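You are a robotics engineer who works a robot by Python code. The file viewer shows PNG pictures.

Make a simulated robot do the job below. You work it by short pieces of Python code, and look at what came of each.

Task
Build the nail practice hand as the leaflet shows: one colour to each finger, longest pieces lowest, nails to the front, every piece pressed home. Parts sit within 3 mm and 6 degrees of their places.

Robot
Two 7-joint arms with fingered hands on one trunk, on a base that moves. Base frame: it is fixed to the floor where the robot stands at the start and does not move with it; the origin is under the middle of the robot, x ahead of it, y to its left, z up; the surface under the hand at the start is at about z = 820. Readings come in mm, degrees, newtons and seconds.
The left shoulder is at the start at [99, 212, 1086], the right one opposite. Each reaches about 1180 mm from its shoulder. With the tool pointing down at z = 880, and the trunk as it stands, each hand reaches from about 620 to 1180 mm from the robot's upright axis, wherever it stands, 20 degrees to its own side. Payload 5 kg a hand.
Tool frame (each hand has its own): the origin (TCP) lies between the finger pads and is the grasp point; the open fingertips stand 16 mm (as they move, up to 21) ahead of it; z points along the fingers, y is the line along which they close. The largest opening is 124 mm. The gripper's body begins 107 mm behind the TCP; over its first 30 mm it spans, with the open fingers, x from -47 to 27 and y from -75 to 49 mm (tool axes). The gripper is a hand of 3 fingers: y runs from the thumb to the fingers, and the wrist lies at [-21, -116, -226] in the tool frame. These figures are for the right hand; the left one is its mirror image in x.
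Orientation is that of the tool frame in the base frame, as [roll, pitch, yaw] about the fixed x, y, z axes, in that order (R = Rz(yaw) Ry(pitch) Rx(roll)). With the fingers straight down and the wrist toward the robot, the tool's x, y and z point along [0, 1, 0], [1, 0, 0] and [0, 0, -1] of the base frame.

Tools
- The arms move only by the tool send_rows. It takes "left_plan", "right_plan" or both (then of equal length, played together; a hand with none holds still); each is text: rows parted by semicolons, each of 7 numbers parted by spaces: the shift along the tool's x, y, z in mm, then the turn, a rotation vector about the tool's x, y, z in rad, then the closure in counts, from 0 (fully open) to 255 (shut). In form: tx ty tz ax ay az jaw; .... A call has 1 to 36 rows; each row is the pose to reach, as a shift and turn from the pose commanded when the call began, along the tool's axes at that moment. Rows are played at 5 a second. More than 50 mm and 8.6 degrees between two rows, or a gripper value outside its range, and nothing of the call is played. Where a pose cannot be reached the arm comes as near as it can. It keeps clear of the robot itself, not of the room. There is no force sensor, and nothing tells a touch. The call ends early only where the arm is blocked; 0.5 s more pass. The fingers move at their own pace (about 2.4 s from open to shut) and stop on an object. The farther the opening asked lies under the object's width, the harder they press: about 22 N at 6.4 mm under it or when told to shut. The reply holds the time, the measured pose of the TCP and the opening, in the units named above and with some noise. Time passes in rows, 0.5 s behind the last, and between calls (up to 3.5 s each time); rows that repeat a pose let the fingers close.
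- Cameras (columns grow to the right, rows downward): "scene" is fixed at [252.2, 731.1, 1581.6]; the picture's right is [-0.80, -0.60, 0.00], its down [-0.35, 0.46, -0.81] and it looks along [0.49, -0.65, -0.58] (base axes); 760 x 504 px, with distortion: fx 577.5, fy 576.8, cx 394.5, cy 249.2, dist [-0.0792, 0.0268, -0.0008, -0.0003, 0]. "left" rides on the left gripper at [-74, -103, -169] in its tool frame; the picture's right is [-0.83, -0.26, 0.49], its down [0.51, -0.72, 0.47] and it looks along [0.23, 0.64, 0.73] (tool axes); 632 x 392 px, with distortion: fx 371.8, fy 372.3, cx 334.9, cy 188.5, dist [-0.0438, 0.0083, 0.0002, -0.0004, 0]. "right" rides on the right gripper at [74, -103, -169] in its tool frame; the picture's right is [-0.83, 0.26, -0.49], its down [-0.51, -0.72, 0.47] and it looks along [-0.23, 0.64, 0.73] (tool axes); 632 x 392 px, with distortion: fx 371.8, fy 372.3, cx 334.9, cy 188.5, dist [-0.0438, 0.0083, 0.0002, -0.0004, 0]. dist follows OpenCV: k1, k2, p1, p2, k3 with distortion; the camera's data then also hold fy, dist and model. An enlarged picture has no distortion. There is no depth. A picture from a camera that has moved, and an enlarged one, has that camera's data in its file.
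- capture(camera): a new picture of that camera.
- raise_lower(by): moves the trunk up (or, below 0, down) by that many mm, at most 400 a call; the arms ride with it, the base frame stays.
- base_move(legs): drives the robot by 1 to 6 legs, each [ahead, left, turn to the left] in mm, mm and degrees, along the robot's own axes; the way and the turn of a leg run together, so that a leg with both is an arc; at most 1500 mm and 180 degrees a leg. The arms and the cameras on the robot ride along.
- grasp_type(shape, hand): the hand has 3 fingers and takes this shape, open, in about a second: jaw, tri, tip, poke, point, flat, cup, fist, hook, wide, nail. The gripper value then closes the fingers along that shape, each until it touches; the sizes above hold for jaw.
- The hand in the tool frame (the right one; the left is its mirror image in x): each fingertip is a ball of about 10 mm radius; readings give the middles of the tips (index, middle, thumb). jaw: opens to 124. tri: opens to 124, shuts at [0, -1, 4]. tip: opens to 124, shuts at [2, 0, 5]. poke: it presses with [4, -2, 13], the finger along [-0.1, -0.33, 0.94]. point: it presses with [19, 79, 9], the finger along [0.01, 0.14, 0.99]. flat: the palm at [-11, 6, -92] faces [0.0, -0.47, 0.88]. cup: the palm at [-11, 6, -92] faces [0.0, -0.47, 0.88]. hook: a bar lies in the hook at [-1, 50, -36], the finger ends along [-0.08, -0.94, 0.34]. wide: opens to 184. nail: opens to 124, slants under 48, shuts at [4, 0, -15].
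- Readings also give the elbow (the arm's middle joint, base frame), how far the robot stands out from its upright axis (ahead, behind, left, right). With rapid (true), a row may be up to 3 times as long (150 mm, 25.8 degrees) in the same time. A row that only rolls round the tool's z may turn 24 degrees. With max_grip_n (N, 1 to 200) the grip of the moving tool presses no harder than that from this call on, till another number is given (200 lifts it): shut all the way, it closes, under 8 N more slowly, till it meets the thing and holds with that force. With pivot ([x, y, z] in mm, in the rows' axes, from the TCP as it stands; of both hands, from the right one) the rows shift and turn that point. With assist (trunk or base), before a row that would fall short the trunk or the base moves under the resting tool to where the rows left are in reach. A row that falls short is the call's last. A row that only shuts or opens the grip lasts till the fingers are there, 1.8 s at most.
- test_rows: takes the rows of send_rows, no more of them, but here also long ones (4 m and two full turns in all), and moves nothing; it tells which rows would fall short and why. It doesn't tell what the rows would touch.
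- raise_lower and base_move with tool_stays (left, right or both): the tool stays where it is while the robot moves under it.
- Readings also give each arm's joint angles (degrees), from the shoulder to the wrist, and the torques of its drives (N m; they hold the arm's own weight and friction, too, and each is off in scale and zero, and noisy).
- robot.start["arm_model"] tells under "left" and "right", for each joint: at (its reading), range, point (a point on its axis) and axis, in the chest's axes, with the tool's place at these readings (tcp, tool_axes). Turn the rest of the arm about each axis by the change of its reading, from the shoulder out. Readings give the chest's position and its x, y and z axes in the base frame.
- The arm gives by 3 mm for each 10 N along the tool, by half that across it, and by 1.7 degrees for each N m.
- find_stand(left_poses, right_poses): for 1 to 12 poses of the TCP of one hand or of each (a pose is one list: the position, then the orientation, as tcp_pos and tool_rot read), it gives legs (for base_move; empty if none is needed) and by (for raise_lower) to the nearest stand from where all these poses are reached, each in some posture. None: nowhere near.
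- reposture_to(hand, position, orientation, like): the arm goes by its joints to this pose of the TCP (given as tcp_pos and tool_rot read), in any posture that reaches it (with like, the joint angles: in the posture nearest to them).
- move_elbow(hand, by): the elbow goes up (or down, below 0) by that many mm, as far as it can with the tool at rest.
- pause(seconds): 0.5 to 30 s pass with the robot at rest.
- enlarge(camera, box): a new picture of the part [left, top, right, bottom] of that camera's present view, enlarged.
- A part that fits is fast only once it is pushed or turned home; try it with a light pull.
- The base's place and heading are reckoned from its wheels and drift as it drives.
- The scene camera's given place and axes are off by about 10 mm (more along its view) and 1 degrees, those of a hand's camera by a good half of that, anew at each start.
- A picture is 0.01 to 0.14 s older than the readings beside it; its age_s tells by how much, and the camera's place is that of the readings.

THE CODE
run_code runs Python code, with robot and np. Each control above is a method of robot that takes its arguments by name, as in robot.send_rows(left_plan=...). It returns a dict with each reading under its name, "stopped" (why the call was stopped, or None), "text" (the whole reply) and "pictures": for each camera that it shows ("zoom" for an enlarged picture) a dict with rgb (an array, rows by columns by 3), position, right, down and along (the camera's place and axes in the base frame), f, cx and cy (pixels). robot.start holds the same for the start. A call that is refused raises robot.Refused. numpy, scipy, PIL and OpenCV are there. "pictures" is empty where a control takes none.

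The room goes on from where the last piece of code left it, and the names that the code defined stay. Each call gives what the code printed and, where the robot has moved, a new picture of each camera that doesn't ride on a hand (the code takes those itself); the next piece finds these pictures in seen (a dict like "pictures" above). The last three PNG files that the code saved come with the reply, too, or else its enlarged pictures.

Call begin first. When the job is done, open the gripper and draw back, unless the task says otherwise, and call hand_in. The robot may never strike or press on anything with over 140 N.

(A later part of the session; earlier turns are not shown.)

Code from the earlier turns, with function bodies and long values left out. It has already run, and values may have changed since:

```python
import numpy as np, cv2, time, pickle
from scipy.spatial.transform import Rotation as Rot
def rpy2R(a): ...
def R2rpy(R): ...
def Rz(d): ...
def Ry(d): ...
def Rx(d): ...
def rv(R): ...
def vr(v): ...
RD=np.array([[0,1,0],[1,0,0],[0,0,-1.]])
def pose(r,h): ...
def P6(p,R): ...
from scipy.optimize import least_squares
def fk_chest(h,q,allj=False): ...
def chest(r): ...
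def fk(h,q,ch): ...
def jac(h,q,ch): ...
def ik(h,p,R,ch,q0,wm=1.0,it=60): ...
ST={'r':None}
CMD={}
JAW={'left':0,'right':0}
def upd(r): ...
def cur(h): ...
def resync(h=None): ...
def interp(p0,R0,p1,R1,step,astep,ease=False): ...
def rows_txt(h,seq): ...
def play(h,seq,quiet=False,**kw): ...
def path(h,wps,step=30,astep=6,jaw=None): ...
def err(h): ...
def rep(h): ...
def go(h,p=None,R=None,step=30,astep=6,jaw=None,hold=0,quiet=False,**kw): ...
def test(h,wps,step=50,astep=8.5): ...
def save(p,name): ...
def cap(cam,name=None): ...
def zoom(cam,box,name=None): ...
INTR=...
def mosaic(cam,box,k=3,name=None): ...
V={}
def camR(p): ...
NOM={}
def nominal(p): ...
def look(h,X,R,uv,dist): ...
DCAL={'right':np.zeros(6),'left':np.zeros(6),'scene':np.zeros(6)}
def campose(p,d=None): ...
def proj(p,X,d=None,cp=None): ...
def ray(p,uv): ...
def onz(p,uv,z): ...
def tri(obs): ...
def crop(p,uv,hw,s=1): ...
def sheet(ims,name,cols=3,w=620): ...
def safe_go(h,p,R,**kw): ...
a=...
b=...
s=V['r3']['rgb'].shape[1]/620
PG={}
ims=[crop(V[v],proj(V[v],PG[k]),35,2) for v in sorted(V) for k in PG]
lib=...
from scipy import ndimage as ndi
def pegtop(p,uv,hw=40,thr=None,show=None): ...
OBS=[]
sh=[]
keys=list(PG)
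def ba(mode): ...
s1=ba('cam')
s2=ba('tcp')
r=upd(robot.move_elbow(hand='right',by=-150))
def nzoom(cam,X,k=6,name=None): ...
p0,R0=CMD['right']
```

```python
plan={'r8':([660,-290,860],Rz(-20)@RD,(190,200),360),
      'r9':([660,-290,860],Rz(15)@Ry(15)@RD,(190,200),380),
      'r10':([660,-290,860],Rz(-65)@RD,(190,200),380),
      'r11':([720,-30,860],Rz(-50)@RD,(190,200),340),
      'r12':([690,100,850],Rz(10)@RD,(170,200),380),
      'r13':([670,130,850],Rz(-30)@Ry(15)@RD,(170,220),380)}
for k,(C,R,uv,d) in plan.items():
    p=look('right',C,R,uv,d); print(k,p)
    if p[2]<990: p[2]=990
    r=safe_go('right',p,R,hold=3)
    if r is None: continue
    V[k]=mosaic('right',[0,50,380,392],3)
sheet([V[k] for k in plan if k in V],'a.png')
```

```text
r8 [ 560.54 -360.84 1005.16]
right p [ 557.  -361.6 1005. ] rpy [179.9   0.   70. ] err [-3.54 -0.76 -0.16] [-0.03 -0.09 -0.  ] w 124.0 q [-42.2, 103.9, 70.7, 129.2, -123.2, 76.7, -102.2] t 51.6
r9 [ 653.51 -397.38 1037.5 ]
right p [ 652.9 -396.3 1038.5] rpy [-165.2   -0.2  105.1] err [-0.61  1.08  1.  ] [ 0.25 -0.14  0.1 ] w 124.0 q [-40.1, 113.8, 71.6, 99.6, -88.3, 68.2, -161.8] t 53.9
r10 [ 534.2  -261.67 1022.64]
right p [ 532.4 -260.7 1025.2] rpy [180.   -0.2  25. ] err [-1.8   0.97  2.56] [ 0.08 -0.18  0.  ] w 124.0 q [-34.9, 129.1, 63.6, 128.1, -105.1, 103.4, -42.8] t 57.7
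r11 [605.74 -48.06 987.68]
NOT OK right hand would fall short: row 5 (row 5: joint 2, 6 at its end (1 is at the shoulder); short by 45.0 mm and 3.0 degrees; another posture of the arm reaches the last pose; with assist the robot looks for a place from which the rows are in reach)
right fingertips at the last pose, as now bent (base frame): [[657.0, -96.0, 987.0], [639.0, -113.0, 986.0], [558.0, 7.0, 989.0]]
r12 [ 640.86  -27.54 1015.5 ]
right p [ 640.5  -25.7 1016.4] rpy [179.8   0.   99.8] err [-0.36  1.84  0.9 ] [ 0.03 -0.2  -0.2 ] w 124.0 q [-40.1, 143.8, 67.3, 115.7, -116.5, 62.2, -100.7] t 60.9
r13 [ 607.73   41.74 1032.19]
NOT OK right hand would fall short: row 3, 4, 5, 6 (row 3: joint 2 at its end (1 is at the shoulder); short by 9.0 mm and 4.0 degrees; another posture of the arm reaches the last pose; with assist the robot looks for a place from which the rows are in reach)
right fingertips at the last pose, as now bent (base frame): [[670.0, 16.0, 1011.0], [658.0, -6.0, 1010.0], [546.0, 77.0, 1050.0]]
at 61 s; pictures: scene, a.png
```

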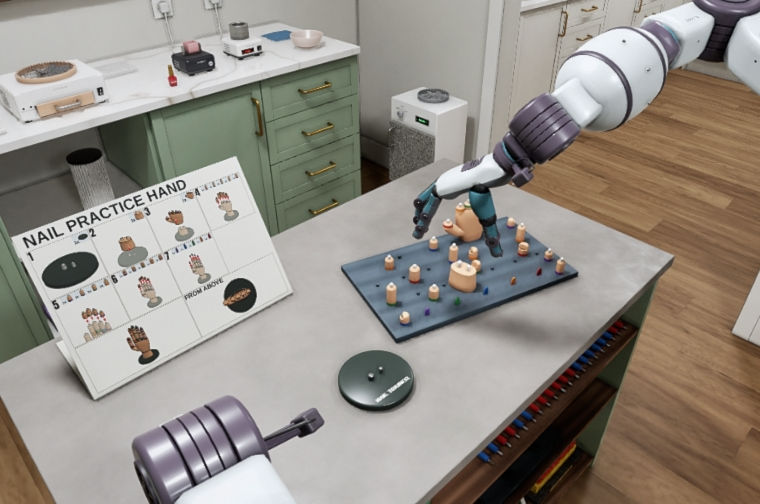

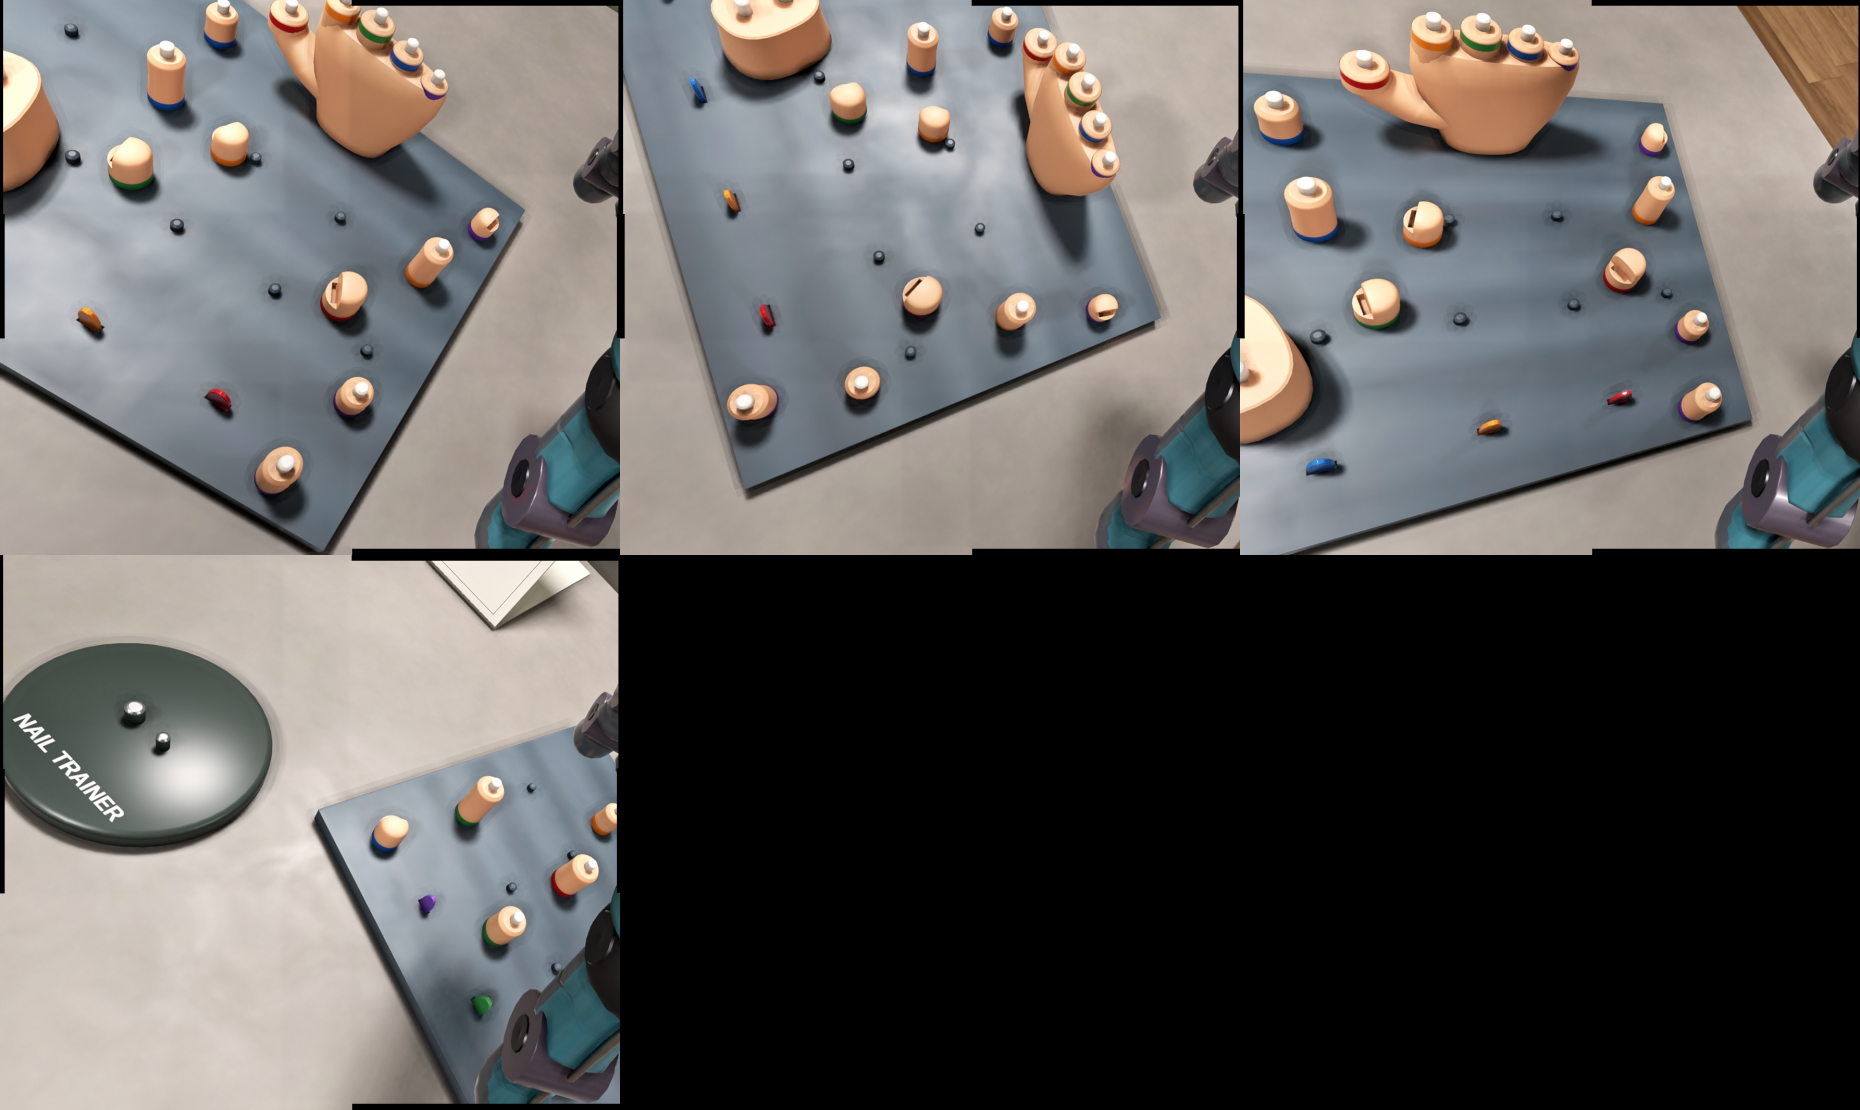

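```python
ch=chest(ST['r'])
print(onz(V['r12'],(134*1190/620,(709-555)*1190/620),845),onz(V['r12'],(163*1190/620,(737-555)*1190/620),845))
for p,yaw in [([673,198,1050],-20),([673,198,880],-20),([700,-60,870],-25),([560,-280,860],-25),([740,-360,860],-25),([640,-25,1016],10)]:
    for q0 in [[90,40,-30,100,-70,80,-100],[130,40,-80,100,-100,80,-100]]:
        q,e,m=ik('right',np.array(p,float),Rz(yaw)@RD,ch,q0,it=150)
        J=jac('right',q,ch)[3]
        print(p,yaw,q.round(),round(e,1),round(m),'elbow',J[3].round(),'wrist',J[5].round())
```

```text
[670.74 197.51 845.  ] [667.41 175.27 845.  ]
[673, 198, 1050] -20 [ 135.    3. -103.   89. -109.   88.  -74.] 0.0 26 elbow [ 460. -208. 1350.] wrist [ 557.  218. 1276.]
[673, 198, 1050] -20 [ 135.    3. -103.   89. -109.   88.  -74.] 0.0 26 elbow [ 460. -208. 1350.] wrist [ 557.  218. 1276.]
[673, 198, 880] -20 [ 123.    2. -109.   87. -120.   83.  -68.] 0.0 25 elbow [ 477. -195. 1245.] wrist [ 557.  218. 1106.]
[673, 198, 880] -20 [ 123.    2. -109.   87. -120.   83.  -68.] 0.0 25 elbow [ 477. -195. 1245.] wrist [ 557.  218. 1106.]
[700, -60, 870] -25 [ 120.   30. -107.  103. -130.   82.  -74.] 0.0 33 elbow [ 429. -425. 1221.] wrist [ 586.  -30. 1096.]
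[700, -60, 870] -25 [ 120.   30. -107.  103. -130.   82.  -74.] 0.0 33 elbow [ 429. -425. 1221.] wrist [ 586.  -30. 1096.]
[560, -280, 860] -25 [ 105.   64.  -93.  128. -142.   83.  -85.] 0.0 16 elbow [ 230. -630. 1160.] wrist [ 446. -250. 1086.]
[560, -280, 860] -25 [ 105.   64.  -93.  128. -142.   83.  -85.] 0.0 16 elbow [ 230. -630. 1161.] wrist [ 446. -250. 1086.]
[740, -360, 860] -25 [ 109.   57.  -94.   99. -134.   68. -102.] 0.0 30 elbow [ 283. -597. 1171.] wrist [ 626. -330. 1086.]
[740, -360, 860] -25 [ 109.   57.  -94.   99. -134.   68. -102.] 0.0 30 elbow [ 283. -597. 1171.] wrist [ 626. -330. 1086.]
[640, -25, 1016] 10 [ 124.   39.  -93.  116. -121.   75. -108.] 0.0 28 elbow [ 391. -487. 1252.] wrist [ 530.  -66. 1242.]
[640, -25, 1016] 10 [ 124.   39.  -93.  116. -121.   75. -108.] 0.0 28 elbow [ 391. -487. 1252.] wrist [ 530.  -66. 1242.]
at 61 s; pictures: none, as the robot has not moved
```

```python
go('right',[620,-300,1170],Rz(-10)@RD)
q,e,m=ik('right',np.array([620,-300,1170.]),Rz(-10)@RD,ch,[120,60,-90,110,-120,80,-100],it=150); print(q,e,m)
r=upd(robot.reposture_to(hand='right',position=[620,-300,1170],orientation=[float(x) for x in R2rpy(Rz(-10)@RD)],like=[float(x) for x in q])); print(r['text'])
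CMD['right']=(np.array([620,-300,1170.]),Rz(-10)@RD); rep('right')
```

```text
right p [ 617.7 -299.6 1173.6] rpy [179.8  -0.2  79.9] err [-2.3  0.4  3.6] [ 0.16 -0.23 -0.1 ] w 124.0 q [-23.5, 116.5, 68.3, 117.8, -103.0, 76.4, -115.1] t 63.7
[ 129.25   64.22  -79.72  117.3  -109.57   88.22 -118.76] 2.9591726056381793e-13 26.698715346991506
time_s: 72.8
left_tcp_pos: [617.5, 559.4, 978.4]
left_tool_rot: [180.0, 0.0, 80.1]
left_grip_width: 123.7
left_shape: jaw
left_fingertips: [[-9.0, 71.0, 3.6], [16.3, 72.1, 5.2], [-0.1, -72.0, 2.2]]
left_joint angles: [59.7, 80.8, -26.3, 101.0, 79.6, -59.6, 6.0]
left_joint torques: [22.41, 26.49, 21.87, -0.98, 0.1, 0.98, 0.19]
left_elbow: [76.0, 683.7, 1160.8]
right_tcp_pos: [619.6, -298.9, 1169.8]
right_tool_rot: [-180.0, -0.3, 79.9]
right_grip_width: 124.0
right_shape: jaw
right_fingertips: [[9.4, 71.2, 4.1], [-15.7, 71.8, 5.3], [-0.2, -71.7, 2.2]]
right_joint angles: [126.6, 64.3, -76.5, 117.4, -110.1, 89.1, -119.1]
right_joint torques: [21.4, -5.92, 13.99, -3.66, -1.3, -0.51, 0.29]
right_elbow: [234.4, -628.4, 1260.1]
trunk travel left (down, up): [-413.0, 150.0]
robot x, y, heading: [-74.3, 1.7, 0.2]
stands out: [793.0, 266.0, 759.0, 713.0]
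chest position: [-18.8, -0.5, 1231.1]
chest axes: [[0.8779, -0.0006, -0.4788], [0.0007, 1.0, 0.0], [0.4788, -0.0003, 0.8779]]
right p [ 619.6 -298.9 1169.8] rpy [180.   -0.3  79.9] err [-0.4  1.1 -0.2] [ 0.3  -0.05 -0.1 ] w 124.0 q [126.6, 64.3, -76.5, 117.4, -110.1, 89.1, -119.1] t 72.8
at 73 s; pictures: scene
```

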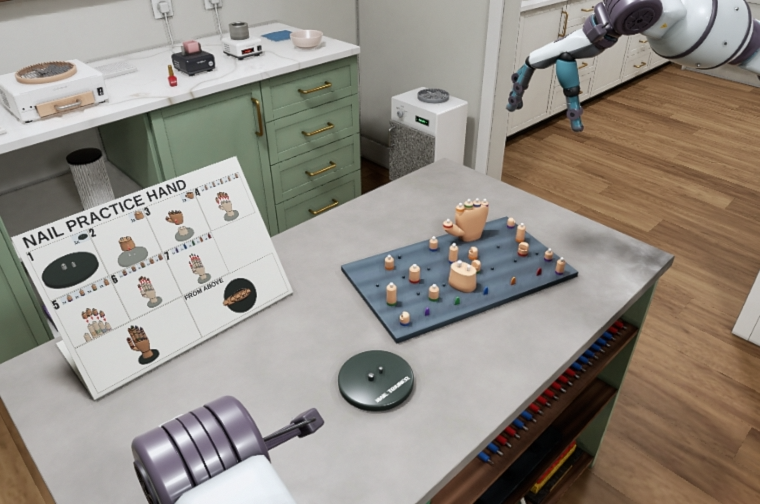

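```python
lib = r'''
def cap(cam,name=None):
    p=robot.capture(camera=cam)['pictures'][cam]
    p['cam']=cam
    if cam!='scene': p['tcp']=cur(cam); p['cmd']=CMD[cam]
    if name: save(p,name)
    return p
def zoom(cam,box,name=None):
    p=robot.enlarge(camera=cam,box=[int(round(b)) for b in box])['pictures']['zoom']
    p['cam']=cam
    if cam!='scene': p['tcp']=cur(cam); p['cmd']=CMD[cam]
    if name: save(p,name)
    return p
def nzoom(cam,X,k=6,name=None):
    f,fy,cx,cy,W,H=INTR[cam]
    p=cap(cam); u,v=proj(p,X); tw,th=W/k,H/k
    l=min(max(0,u-tw/2),W-tw); t=min(max(0,v-th/2),H-th)
    return zoom(cam,[l,t,l+tw,t+th],name)
'''
open('lib6.py','w').write(lib); exec(lib)
plan={'r11':([720,-30,860],Rz(-50)@RD,(190,200),360),
      'r14':([720,-80,860],Rz(-90)@RD,(190,200),400),
      'r13':([690,100,850],Rz(-45)@Ry(15)@RD,(170,220),400),
      'r15':([690,90,850],Rz(-20)@Ry(-20)@RD,(170,220),420),
      'r16':([740,-20,860],Rz(40)@RD,(170,220),400),
      'r17':([740,-120,860],Rz(20)@Ry(25)@Rx(10)@RD,(190,220),340)}
for k,(C,R,uv,d) in plan.items():
    p=look('right',C,R,uv,d); print(k,p)
    if p[2]<1000: p[2]=1000
    r=safe_go('right',p,R,hold=3)
    if r is None: continue
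    V[k]=mosaic('right',[0,50,380,392],3)
sheet([V[k] for k in plan if k in V],'a.png')
```

```text
r11 [ 598.45  -41.62 1005.16]
right p [ 599.2  -40.  1006. ] rpy [180.   -0.1  39.8] err [0.75 1.62 0.84] [ 0.06 -0.08 -0.2 ] w 124.0 q [136.3, 25.4, -108.5, 113.5, -105.3, 100.5, -44.6] t 75.9
r14 [ 616.5     8.46 1040.11]
right p [ 615.1    7.9 1040.6] rpy [-179.8    0.     0.1] err [-1.4  -0.56  0.49] [0.2 0.  0.1] w 124.0 q [143.6, 10.6, -115.1, 93.2, -76.0, 105.6, -16.9] t 77.9
r13 [ 603.3    32.09 1051.8 ]
right p [ 604.3   33.2 1051.7] rpy [-165.     0.    45.1] err [ 1.    1.11 -0.1 ] [0.  0.  0.1] w 124.0 q [142.4, 21.8, -108.1, 104.8, -89.0, 88.7, -55.6] t 80.2
r15 [ 519.76   33.77 1021.75]
right p [ 520.2   33.6 1022.2] rpy [160.   -0.1  69.8] err [ 0.44 -0.17  0.45] [ 0.09 -0.03 -0.2 ] w 124.0 q [149.5, 11.9, -119.3, 131.3, -120.6, 96.3, -40.3] t 82.5
r16 [ 760.43 -145.57 1051.49]
right p [ 761.9 -146.6 1051.4] rpy [-179.9   -0.1  129.8] err [ 1.47 -1.03 -0.09] [ 0.01  0.14 -0.2 ] w 124.0 q [131.1, 45.1, -102.1, 92.1, -85.8, 50.0, -172.3] t 86.3
r17 [ 785.09 -223.38  985.99]
right p [ 785.6 -222.2 1001.6] rpy [-154.7   -9.   105.9] err [0.51 1.18 1.6 ] [-0.04 -0.05  0.16] w 124.0 q [127.5, 37.0, -105.0, 68.5, -73.5, 70.7, -166.3] t 88.5
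at 88 s; pictures: scene, a.png
```

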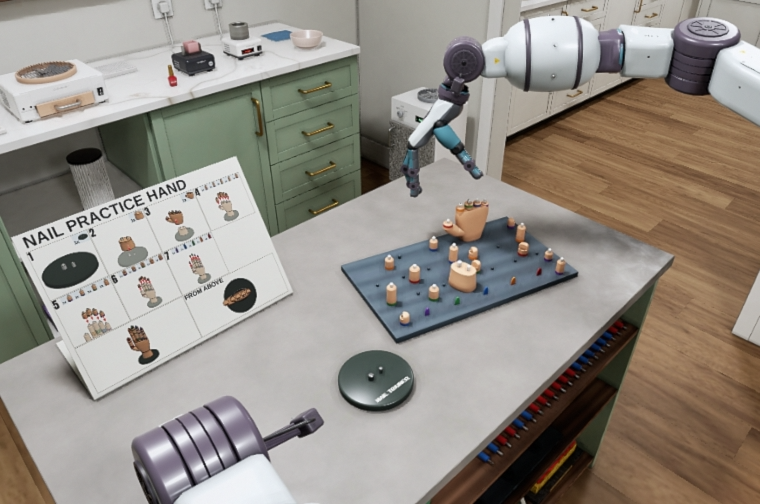

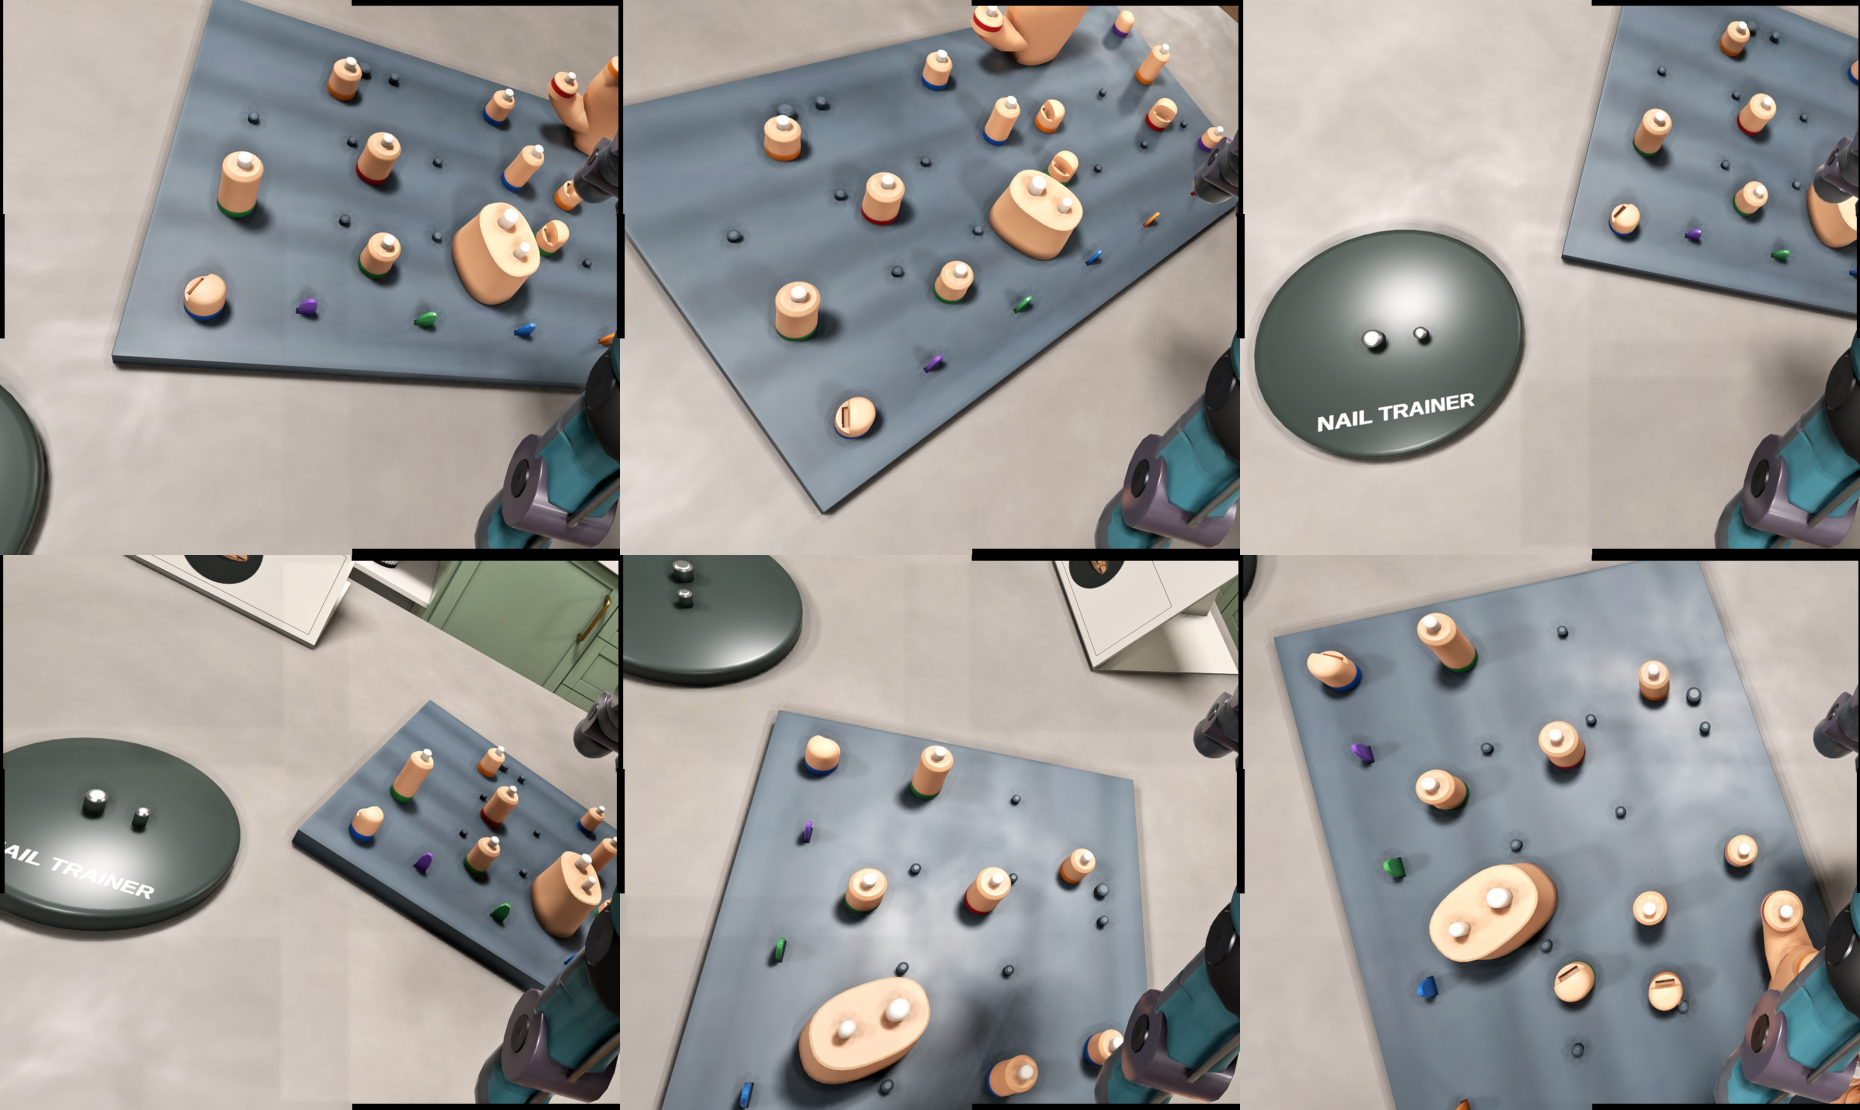

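```python
s=V['r8']['rgb'].shape[1]/620
for k,a,b in [('Op',(444,245),(402,306)),('Vm',(361,389),(241,382)),('Vp',(286,463),(125,402)),('Pl',(439,77),(489,158))]:
    PG[k],e=tri([(V['r8'],np.array(a)*s),(V['r9'],np.array(b)*s)]); print(k,PG[k],e)
keys=list(PG)
def collect(views):
    O=[]
    for v in views:
        H,W=V[v]['rgb'].shape[:2]
        for k in PG:
            uv=proj(V[v],PG[k])
            if not(25<uv[0]<W-25 and 25<uv[1]<H-25): continue
            q=pegtop(V[v],uv,30)
            if q is not None and np.linalg.norm(q-uv)<12: O.append((v,k,q))
    return O
RV=[v for v in V if v[0]=='r']
OBS=collect(RV); print(len(OBS))
def meannom(views):
    N=[nominal(V[v]) for v in views]
    return np.mean([n[0] for n in N],0), Rot.from_matrix([n[1] for n in N]).mean().as_matrix(), N
c,Rc,N=meannom(RV); print(c,Rc, np.std([n[0] for n in N],0), np.std([np.degrees(rv(n[1]@Rc.T)) for n in N],0))
NOM['right']=(c,Rc)
def toolobs(p):
    c,Rc=NOM[p['cam']]; R=camR(p)@Rc.T
    tp,tR=p['tcp']; Rm=tR@vr(0.55*rv(tR.T@R))
    return 0.5*(tp+np.array(p['position'])-Rm@c), Rm
def fullba(views,OBS,fixpts=False):
    h=V[views[0]]['cam']; c,Rc=NOM[h]; T={v:toolobs(V[v]) for v in views}; nv=len(views)
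    grp={v:([keys.index(o[1]) for o in OBS if o[0]==v],np.array([o[2] for o in OBS if o[0]==v])) for v in views}
    X0=np.array([PG[k] for k in keys])
    def res(x,split=False):
        d=x[:6]; dv=x[6:6+6*nv].reshape(-1,6); X=X0 if fixpts else x[6+6*nv:].reshape(-1,3); out=[]
        for i,v in enumerate(views):
            tp,tR=T[v]; tp=tp+dv[i,:3]; tR=vr(np.radians(dv[i,3:]))@tR
            o,R=tp+tR@(c+Rc@d[:3]),tR@Rc@vr(np.radians(d[3:]))
            e=(proj(V[v],X[grp[v][0]],cp=(o,R))-grp[v][1]).ravel()/0.35
            out.append(np.sign(e)*np.sqrt(2*(np.sqrt(1+e**2)-1)) if not split else e*0.35)
        if split: return out,dv
        out+= [(dv/[.35,.35,.35,.06,.06,.06]).ravel(), d/[6,6,6,.7,.7,.7]]
        return np.concatenate(out)
    s=least_squares(res,np.r_[np.zeros(6+6*nv),[] if fixpts else X0.ravel()])
    o,dv=res(s.x,True); cov=np.linalg.inv(s.jac.T@s.jac)
    print('mount',s.x[:6],'+-',np.sqrt(np.diag(cov))[:6])
    for i,v in enumerate(views): print(v,len(o[i])//2,round(np.sqrt((o[i]**2).mean()),2),dv[i])
    return s,dv,T
s,dv,T=fullba(RV,OBS)
X=s.x[6+6*len(RV):].reshape(-1,3)
for k,x in zip(keys,X): print(k,x)
```

```text
Op [ 649.49 -352.45  881.38] [0.319772044253339, 0.31977204425341355]
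Vm [ 565.54 -318.24  861.43] [0.48292113416826854, 0.48292113416846894]
Vp [ 526.66 -286.78  871.2 ] [0.5916458679630578, 0.591645867963098]
Pl [ 736.36 -328.09  926.16] [0.15128778754838604, 0.15128778754836286]
160
[  74.49 -103.34 -169.19] [[-0.83 -0.51 -0.23]
 [ 0.26 -0.72  0.64]
 [-0.49  0.47  0.73]] [0.83 0.89 0.75] [0.05 0.1  0.07]
mount [-5.16  5.67 -4.93 -0.44 -0.15 -0.39] +- [0.38 0.33 0.44 0.04 0.04 0.04]
r1 13 0.13 [-0.32 -0.11 -0.09  0.01  0.   -0.05]
r7 12 0.34 [-0.09  0.3   0.65  0.01 -0.04  0.08]
r5 12 0.31 [ 0.41 -0.44  0.   -0.02  0.01  0.01]
r4 12 0.97 [-0.42  0.39 -0.17  0.06  0.06 -0.05]
r3 12 0.09 [-0.2  -0.14  0.25 -0.    0.02  0.01]
r6 13 0.09 [ 0.25 -0.22 -0.09 -0.02  0.02  0.07]
r2 13 0.12 [ 0.04  0.12  0.03  0.   -0.01 -0.01]
r8 5 0.13 [-0.4   0.18  0.05  0.    0.02 -0.  ]
r9 9 0.14 [ 0.12  0.17  0.1  -0.   -0.01  0.01]
r10 10 0.22 [ 0.1  -0.2  -0.6   0.02  0.01 -0.03]
r12 2 0.09 [ 0.29 -0.18  0.2  -0.01 -0.03 -0.01]
r11 9 0.4 [-0.09  0.14 -0.51  0.02  0.1   0.02]
r14 10 0.11 [ 0.28  0.14  0.18 -0.04 -0.03  0.03]
r13 4 0.17 [-0.25 -0.16 -0.04 -0.02  0.02  0.  ]
r15 7 0.3 [-0.16 -0.01 -0.01  0.03 -0.06 -0.02]
r16 8 0.46 [-0.15  0.21  0.22 -0.   -0.   -0.02]
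r17 9 0.19 [ 0.59 -0.21 -0.17 -0.01 -0.02 -0.03]
Gp [760.55   8.26 884.32]
Om [834.32 -85.44 866.34]
Rp [764.84 -80.07 875.32]
Gm [699.69 -53.71 869.29]
Bm [ 794.92 -201.38  867.3 ]
Bp [ 733.85 -186.36  881.22]
W1 [ 686.68 -127.88  889.31]
W2 [ 663.72 -125.92  889.47]
Pt [ 782.32 -239.39  899.38]
Pi [ 768.89 -266.37  933.32]
Pm [ 758.88 -286.44  937.44]
Pr [ 748.64 -306.94  933.52]
Op [ 650.95 -352.92  880.23]
Vm [ 565.46 -319.77  862.19]
Vp [ 525.68 -288.31  873.46]
Pl [ 738.91 -326.7   926.45]
at 88 s; pictures: none, as the robot has not moved
```

```python
lib = r'''
MOUNT={}
def toolobs(p):
    c,Rc=NOM[p['cam']]; R=camR(p)@Rc.T
    tp,tR=p['tcp']; Rm=tR@vr(0.55*rv(tR.T@R))
    return 0.5*(tp+np.array(p['position'])-Rm@c), Rm
def toolpose(p): return p['tp'] if 'tp' in p else toolobs(p)
def campose(p,d=None):
    if 'cp' in p: return p['cp']
    h=p['cam']
    if h in MOUNT and h!='scene':
        tp,tR=toolpose(p); c,Rc=MOUNT[h]; return tp+tR@c,tR@Rc
    if h=='scene' and h in MOUNT: return MOUNT[h]
    return np.array(p['position'],float),camR(p)
def shape(h,s):
    r=upd(robot.grasp_type(shape=s,hand=h)); JAW[h]=0; return r
def grip(h,j,n=2,**kw):
    p,R=CMD[h]; r=play(h,[(p,R,j)]*n,**kw); return r[h+'_grip_width']
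def tips(h): return np.array(ST['r'][h+'_fingertips'])
def circ(c,r,R=np.eye(3),n=48):
    a=np.linspace(0,2*np.pi,n,endpoint=False); return np.asarray(c,float)+np.c_[r*np.cos(a),r*np.sin(a),0*a]@R.T
def drawpoly(im,uv,col=(0,255,0),closed=True):
    cv2.polylines(im,[np.round(np.asarray(uv)*16).astype(np.int32)],closed,col,1,cv2.LINE_AA,4)
def drawball(im,p,X,r,col=(0,255,0)):
    o,R=campose(p); d=X-o; d/=np.linalg.norm(d); a=np.cross(d,[0.3,0.1,1]); a/=np.linalg.norm(a)
    drawpoly(im,proj(p,circ(X,r,np.c_[a,np.cross(d,a),d])),col)
'''
open('lib7.py','w').write(lib); exec(lib)
c,Rc=NOM['right']; d=s.x[:6]
MOUNT['right']=(c+Rc@d[:3],Rc@vr(np.radians(d[3:]))); print(MOUNT)
for i,v in enumerate(RV): V[v]['tp']=(T[v][0]+dv[i,:3],vr(np.radians(dv[i,3:]))@T[v][1])
for k,x in zip(keys,X): PG[k]=x
safe_go('right',[670,150,1000],Rz(-8)@RD)
ims=[];ims2=[]
for sh_ in ['jaw','tri','tip','nail']:
    shape('right',sh_)
    for j in [215]:
        w=grip('right',j,3); print(sh_,j,w,tips('right').tolist())
        p=cap('right'); tp,tR=toolpose(p)
        z=nzoom('right',tp,2.5); im=z['rgb'].copy()
        for t in tips('right'): drawball(im,z,tp+tR@t,10)
        for zz in (-5,10,25): drawpoly(im,proj(z,circ(tp+tR@[0,0,zz],9)),(255,0,0))
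        ims.append(im); ims2.append(nzoom('scene',tp+[0,0,30],6))
sheet(ims,'a.png',2,632); sheet(ims2,'b.png',2,760)
```

```text
{'right': (array([  77.03, -111.95, -167.58]), array([[-0.83, -0.51, -0.23],
       [ 0.27, -0.72,  0.63],
       [-0.49,  0.46,  0.74]]))}
right p [671.5 148.9 999.4] rpy [179.7   0.   81.9] err [ 1.5 -1.1 -0.6] [-0.04 -0.3  -0.1 ] w 124.0 q [137.2, 9.8, -112.7, 97.6, -111.9, 73.0, -78.0] t 91.8
jaw 215 20.6 [[7.5, 19.7, 4.6], [-15.6, 18.2, 5.1], [0.0, -20.4, 2.8]]
tri 215 18.2 [[11.2, 18.6, 4.1], [-11.6, 18.8, 4.5], [0.1, -20.9, 3.5]]
tip 215 15.9 [[1.5, 20.0, 4.9], [-13.2, -3.7, -57.0], [-0.2, -20.0, 4.4]]
nail 215 18.9 [[5.2, 19.9, -14.2], [-12.6, -4.6, -57.1], [2.6, -21.3, -16.1]]
at 109 s; pictures: scene, a.png, b.png
```

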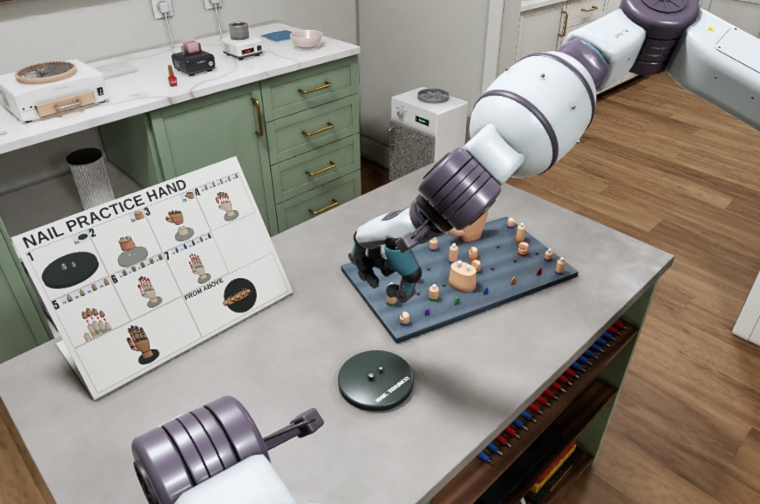

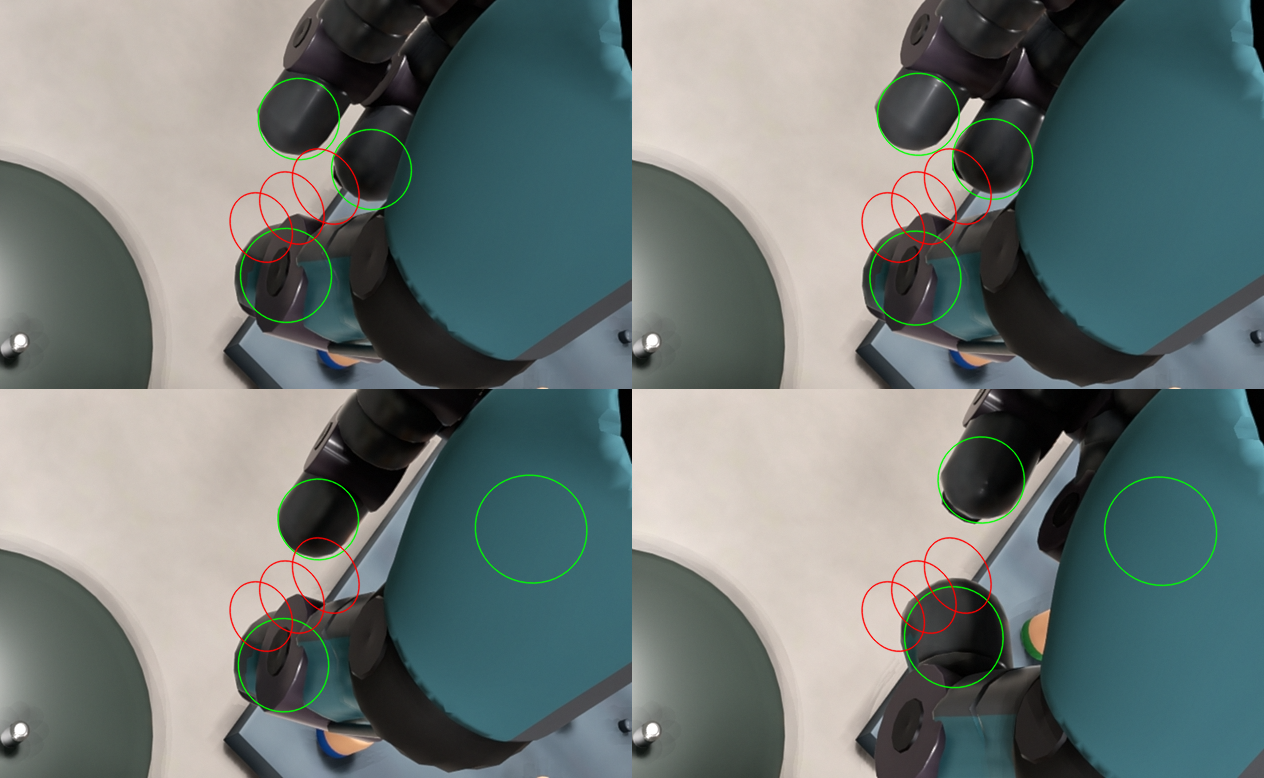

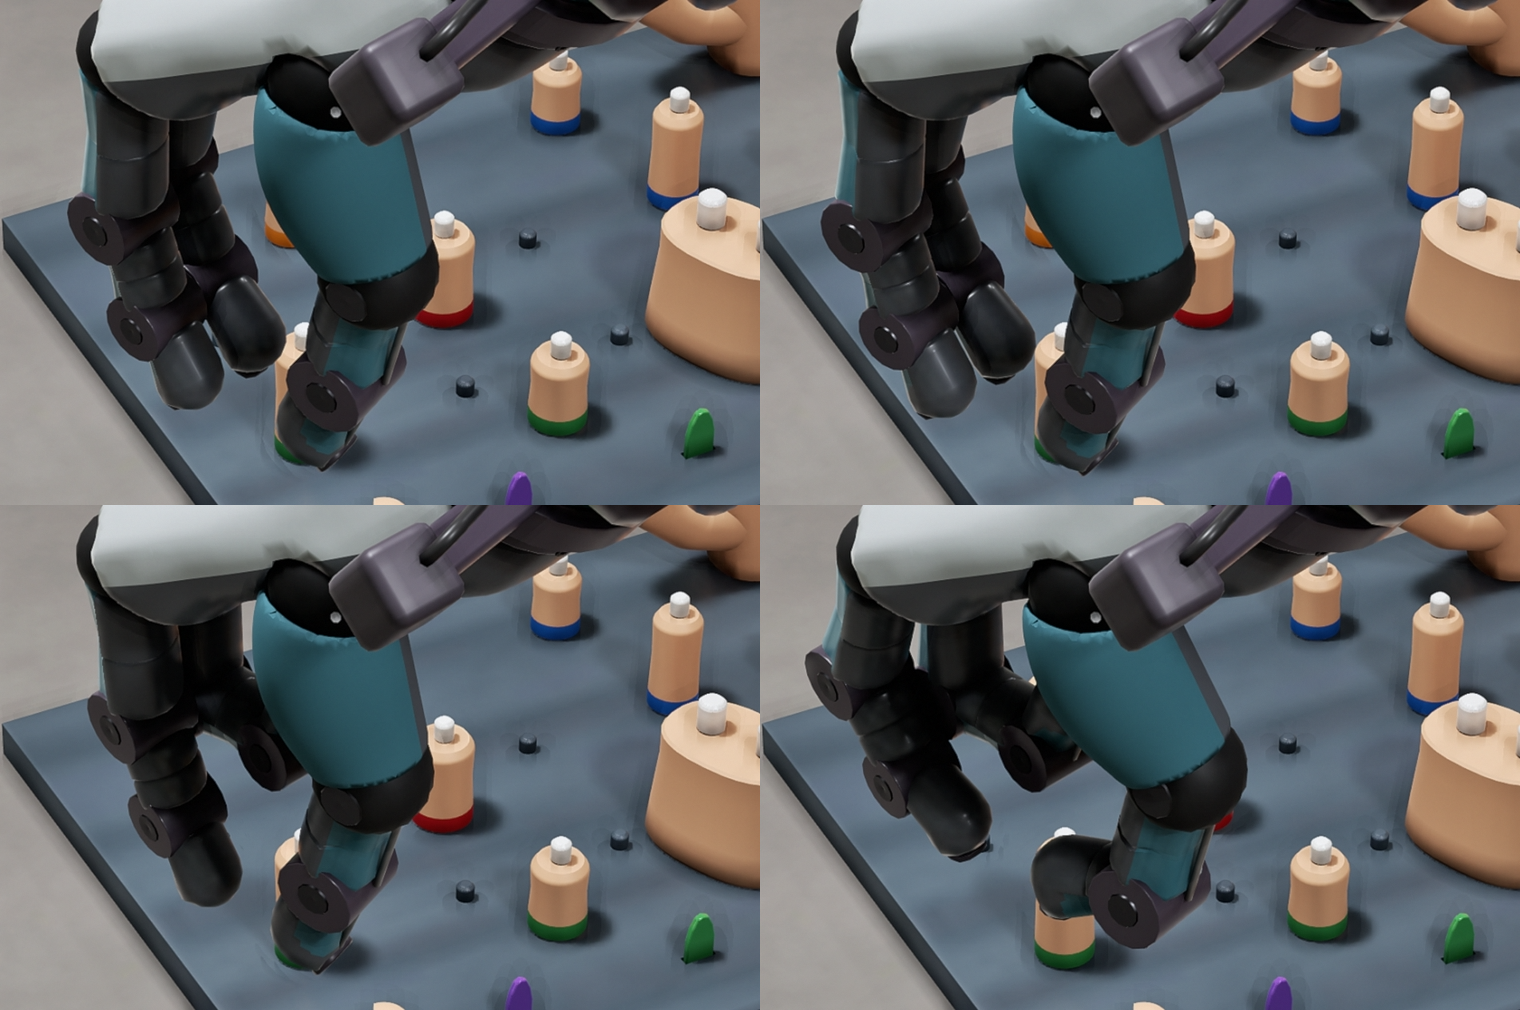

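```python
lib = r'''
def mount(h): return MOUNT[h] if h in MOUNT else NOM[h]
def obspose(h,T,az,el,d,roll,uv=(480,200)):
    c,Rc=mount(h); f,fy,cx,cy,W,H=INTR[h]
    a,e=np.radians([az,el]); n=np.array([np.cos(e)*np.cos(a),np.cos(e)*np.sin(a),np.sin(e)])
    C=np.array(T,float)+d*n; z=-n; x=np.cross(z,[0,0,1.]); x/=np.linalg.norm(x); y=np.cross(z,x)
    Rv=np.c_[x,y,z]@Rz(roll)
    dd=np.array([(uv[0]-cx)/f,(uv[1]-cy)/f,1.]); dd/=np.linalg.norm(dd)
    ax=np.cross([0,0,1.],dd); Q=vr(ax/max(np.linalg.norm(ax),1e-9)*np.arccos(dd[2]))
    R=Rv@Q.T@Rc.T
    return C-R@c,R
def spheres(h,q,ch,fist=False):
    p,R,Jm,J=jac(h,q,ch); sx=1 if h=='right' else -1
    L=[((0,0,-35 if fist else -10),38 if fist else 35),((0,20,-60),48),((0,-30,-70),45),((0,-20,-115),55),((-10,-60,-160),50),((74,-103,-169),28),((40,-110,-195),25)]
    S=[(p+R@(np.array(a,float)*[sx,1,1]),r) for a,r in L]
    S+=[(J[6],60),(J[5],60)]
    S+=[(J[5]+(J[3]-J[5])*t,85) for t in (.25,.5,.75,1)]
    S+=[(J[3]+(J[1]-J[3])*t,75) for t in (.3,.6)]
    return S
def clear(S1,S2): return min(np.linalg.norm(a-b)-r-s for a,r in S1 for b,s in S2)
'''
open('lib8.py','w').write(lib); exec(lib)
ch=chest(ST['r']); ql=ST['r']['left_joint angles']; qr=ST['r']['right_joint angles']
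for zt,el in [(850,25),(990,12)]:
    T_=np.array([669,186,zt]); qq=ik('right',T_+[0,0,30],Rz(-8.5)@RD,ch,qr)[0]; SR=spheres('right',qq,ch)
    for az in [36,60,82,110,130]:
        o=[]
        for roll in [-90,-45,0,45,90,135,180]:
            p,R=obspose('left',T_,az,el,300,roll); q,e,m=ik('left',p,R,ch,ql,it=80)
            SL=spheres('left',q,ch,True)
            o.append('%4d:e%3.0f m%3.0f c%4.0f t%4.0f'%(roll,e,m,clear(SL,SR),min(a[2]-r for a,r in SL)-820))
        print(zt,az,'|'.join(o))
```

```text
850 36  -90:e100 m  0 c -39 t  -6| -45:e129 m  0 c -39 t  29|   0:e113 m  0 c -50 t  61|  45:e117 m  0 c -42 t  96|  90:e203 m  0 c  -5 t 111| 135:e233 m  0 c   8 t  67| 180:e169 m  0 c -42 t   4
850 60  -90:e 11 m  3 c  51 t -39| -45:e 58 m  4 c  20 t  11|   0:e 58 m  0 c -23 t  57|  45:e 51 m  0 c -20 t  91|  90:e 24 m  0 c  -0 t 127| 135:e  0 m  5 c  13 t 106| 180:e  0 m  6 c  59 t  40
850 82  -90:e  0 m 27 c 100 t -46| -45:e  0 m 23 c  97 t -18|   0:e  0 m 19 c  61 t  32|  45:e  0 m 17 c  25 t  92|  90:e  0 m 14 c  -9 t  86| 135:e  8 m  0 c   6 t  27| 180:e  0 m 26 c  48 t  40
850 110  -90:e  0 m 49 c 100 t -46| -45:e  0 m 49 c  97 t -18|   0:e  0 m 45 c  70 t  -1|  45:e  0 m 41 c  24 t   9|  90:e  0 m 38 c -18 t   5| 135:e  0 m 18 c -12 t -23| 180:e  0 m 27 c  35 t  40
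850 130  -90:e  0 m 30 c 100 t -46| -45:e  0 m 40 c  97 t -18|   0:e  0 m 44 c  73 t  16|  45:e  0 m 40 c  17 t  16|  90:e  0 m 31 c -42 t  37| 135:e  0 m 22 c -13 t  77| 180:e 11 m  0 c  35 t  39
990 36  -90:e108 m  0 c -19 t  71| -45:e132 m  1 c   9 t 118|   0:e136 m  0 c -79 t 166|  45:e148 m  2 c -35 t 222|  90:e270 m  0 c -46 t 237| 135:e331 m  0 c  -3 t 222| 180:e245 m  0 c  33 t 138
990 60  -90:e 33 m  0 c 102 t  49| -45:e 44 m  1 c  67 t 101|   0:e 58 m  0 c -14 t 155|  45:e100 m  0 c -31 t 206|  90:e105 m  0 c  35 t 204| 135:e 45 m  0 c  36 t 204| 180:e 23 m  0 c  75 t 145
990 82  -90:e  0 m 21 c 108 t  55| -45:e  0 m 19 c 105 t  80|   0:e  0 m 14 c  78 t 120|  45:e  0 m 12 c  44 t 125|  90:e  0 m  9 c  24 t  98| 135:e  0 m  3 c  36 t  47| 180:e  0 m 20 c  68 t 142
990 110  -90:e  0 m 45 c 108 t -15| -45:e  0 m 45 c 105 t -25|   0:e  0 m 41 c  87 t -10|  45:e  0 m 37 c  50 t   4|  90:e  0 m 34 c  10 t  -2| 135:e  0 m 23 c  23 t -36| 180:e  0 m 28 c  57 t 144
990 130  -90:e  0 m 26 c 108 t  55| -45:e  0 m 35 c 105 t   7|   0:e  0 m 40 c  90 t -23|  45:e  0 m 36 c  43 t -18|  90:e  0 m 28 c  -6 t  -8| 135:e  0 m 17 c  17 t 203| 180:e  0 m 12 c  54 t 147
at 109 s; pictures: none, as the robot has not moved
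```

```python
shape('right','jaw')
safe_go('right',[600,-420,1120],Rz(-8)@RD)
r=shape('left','fist'); grip('left',255,2); print(tips('left'))
ch=chest(ST['r'])
C=[740,-80,870]
planL={'l1':(140,45,450,30),'l2':(110,30,420,0),'l3':(160,55,400,60),'l4':(180,35,400,30),'l5':(130,65,400,0),'l6':(125,25,400,45),'l7':(150,40,350,-10)}
ql=ST['r']['left_joint angles']
SR=spheres('right',ST['r']['right_joint angles'],ch)
for k,(az,el,d,roll) in planL.items():
    p,R=obspose('left',C,az,el,d,roll,(460,200)); q,e,m=ik('left',p,R,ch,ql,it=80); SL=spheres('left',q,ch,True)
    print(k,p,R2rpy(R),q.round(),round(e),round(m),round(clear(SL,SR)),round(min(a[2]-r for a,r in SL)-820))
cap('left','a.png')
```

```text
right p [ 602.4 -421.7 1118.9] rpy [179.7   0.   82. ] err [ 2.4 -1.7 -1.1] [-0.04 -0.3   0.  ] w 123.8 q [147.7, 77.7, -109.1, 116.8, -107.4, 71.0, -130.2] t 114.9
[[ -8.6  -6.2 -68.9]
 [ 13.2  -9.4 -68.6]
 [-26.6  21.5 -23.6]]
l1 [ 655.56   93.29 1052.  ] [165.27  -0.93  51.36] [ 87.  49. -50. 118.  60. -64.  21.] 0 26 404 174
l2 [733.63 142.32 950.76] [154.68  25.    37.77] [ 68.  37. -27.  88.  93. -62. -19.] 0 53 532 46
l3 [ 686.      9.74 1061.03] [178.7  -17.89  45.84] [108.  35. -73. 109.  55. -76.  22.] 0 35 288 236
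l4 [575.96  -1.53 989.98] [155.27  -0.68  91.5 ] [  68.   24.  -52.  133.   -5. -103.   55.] 0 11 274 -3
l5 [ 717.72   55.53 1039.11] [-171.53   10.81   68.52] [106.  38. -69.  95.  75. -75.  36.] 0 40 350 215
l6 [701.47 105.27 977.95] [145.66 -14.    30.18] [ 65.  45. -34. 107.  83. -41. -39.] 0 37 464 63
l7 [643.48  48.24 932.29] [168.61  28.5   89.83] [ 65.  41. -45. 122.  28. -67.  73.] 0 22 377 44
at 117 s; pictures: scene, a.png
```

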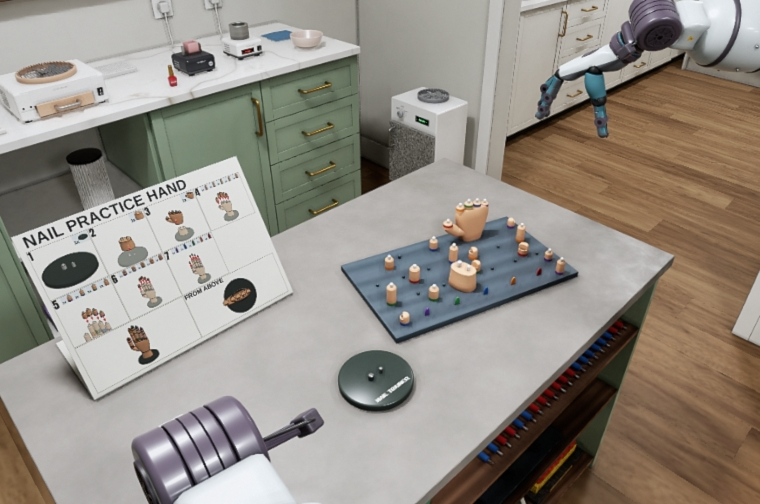

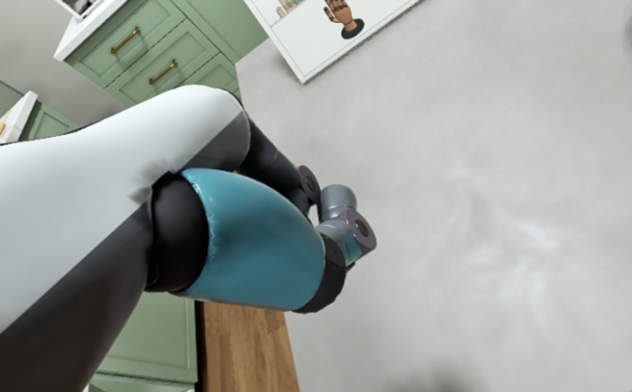

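```python
def lowest(h):
    S=spheres(h,ST['r'][h+'_joint angles'],chest(ST['r']),h=='left'); return [round(a[2]-r-820) for a,r in S]
planL={'l1':(140,45,450,30),'l3':(160,55,420,60),'l5':(130,65,420,0),'l6':(120,45,420,45),'l7':(150,50,420,-10),'l8':(115,38,450,10)}
for k,(az,el,d,roll) in planL.items():
    p,R=obspose('left',C,az,el,d,roll,(490,200))
    r=safe_go('left',p,R,hold=3)
    if r is None: continue
    print(r['left_elbow'],lowest('left'))
    V[k]=mosaic('left',[330,20,632,380],3)
    if r['left_elbow'][2]<960: break
sheet([V[k] for k in planL if k in V],'a.png',3,520)
```

```text
left p [ 664.1  101.9 1061.6] rpy [162.9  -3.5  54. ] err [0.2  0.05 1.02] [ 0.03 -0.34  0.02] w 0.0 q [79.8, 43.8, -39.3, 119.0, 53.2, -70.7, 18.6] t 121.2
[295.8, 528.9, 1024.2] [238, 258, 255, 291, 328, 341, 369, 333, 365, 286, 231, 177, 123, 193, 253]
left p [ 682.5   18.7 1089.4] rpy [175.9 -20.6  48. ] err [-1.22  0.71  0.78] [-0.17  0.06  0.  ] w 0.0 q [95.3, 29.7, -52.7, 112.3, 44.9, -89.3, 13.9] t 122.8
[400.7, 424.0, 1085.0] [265, 279, 288, 321, 369, 366, 405, 381, 420, 341, 287, 232, 178, 232, 276]
left p [ 720.    73.7 1061. ] rpy [-173.3    7.4   70. ] err [-1.18  1.03 -1.1 ] [ 0.21 -0.06 -0.01] w 0.0 q [91.4, 29.3, -42.8, 97.2, 57.7, -93.8, 30.1] t 124.8
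[391.9, 424.4, 1059.7] [237, 250, 268, 301, 354, 401, 426, 367, 414, 331, 272, 214, 156, 217, 267]
left p [ 742.4   82.1 1057. ] rpy [163.4 -14.1  23.5] err [-1.92  0.61  1.35] [ 0.09 -0.22  0.21] w 0.0 q [83.0, 35.2, -36.9, 98.7, 75.0, -67.8, -30.4] t 127.5
[342.4, 468.7, 1023.2] [231, 250, 248, 283, 321, 318, 352, 327, 359, 279, 225, 171, 117, 189, 251]
left p [ 615.2   78.2 1013.9] rpy [176.6  20.2  96.2] err [-2.63 -0.37  0.74] [ 0.14 -0.19  0.16] w 0.0 q [68.8, 32.8, -32.1, 126.0, 34.6, -95.5, 63.8] t 131.0
[289.1, 453.1, 937.6] [189, 203, 213, 245, 287, 344, 359, 292, 331, 238, 169, 101, 32, 130, 218]
at 131 s; pictures: scene, a.png
```

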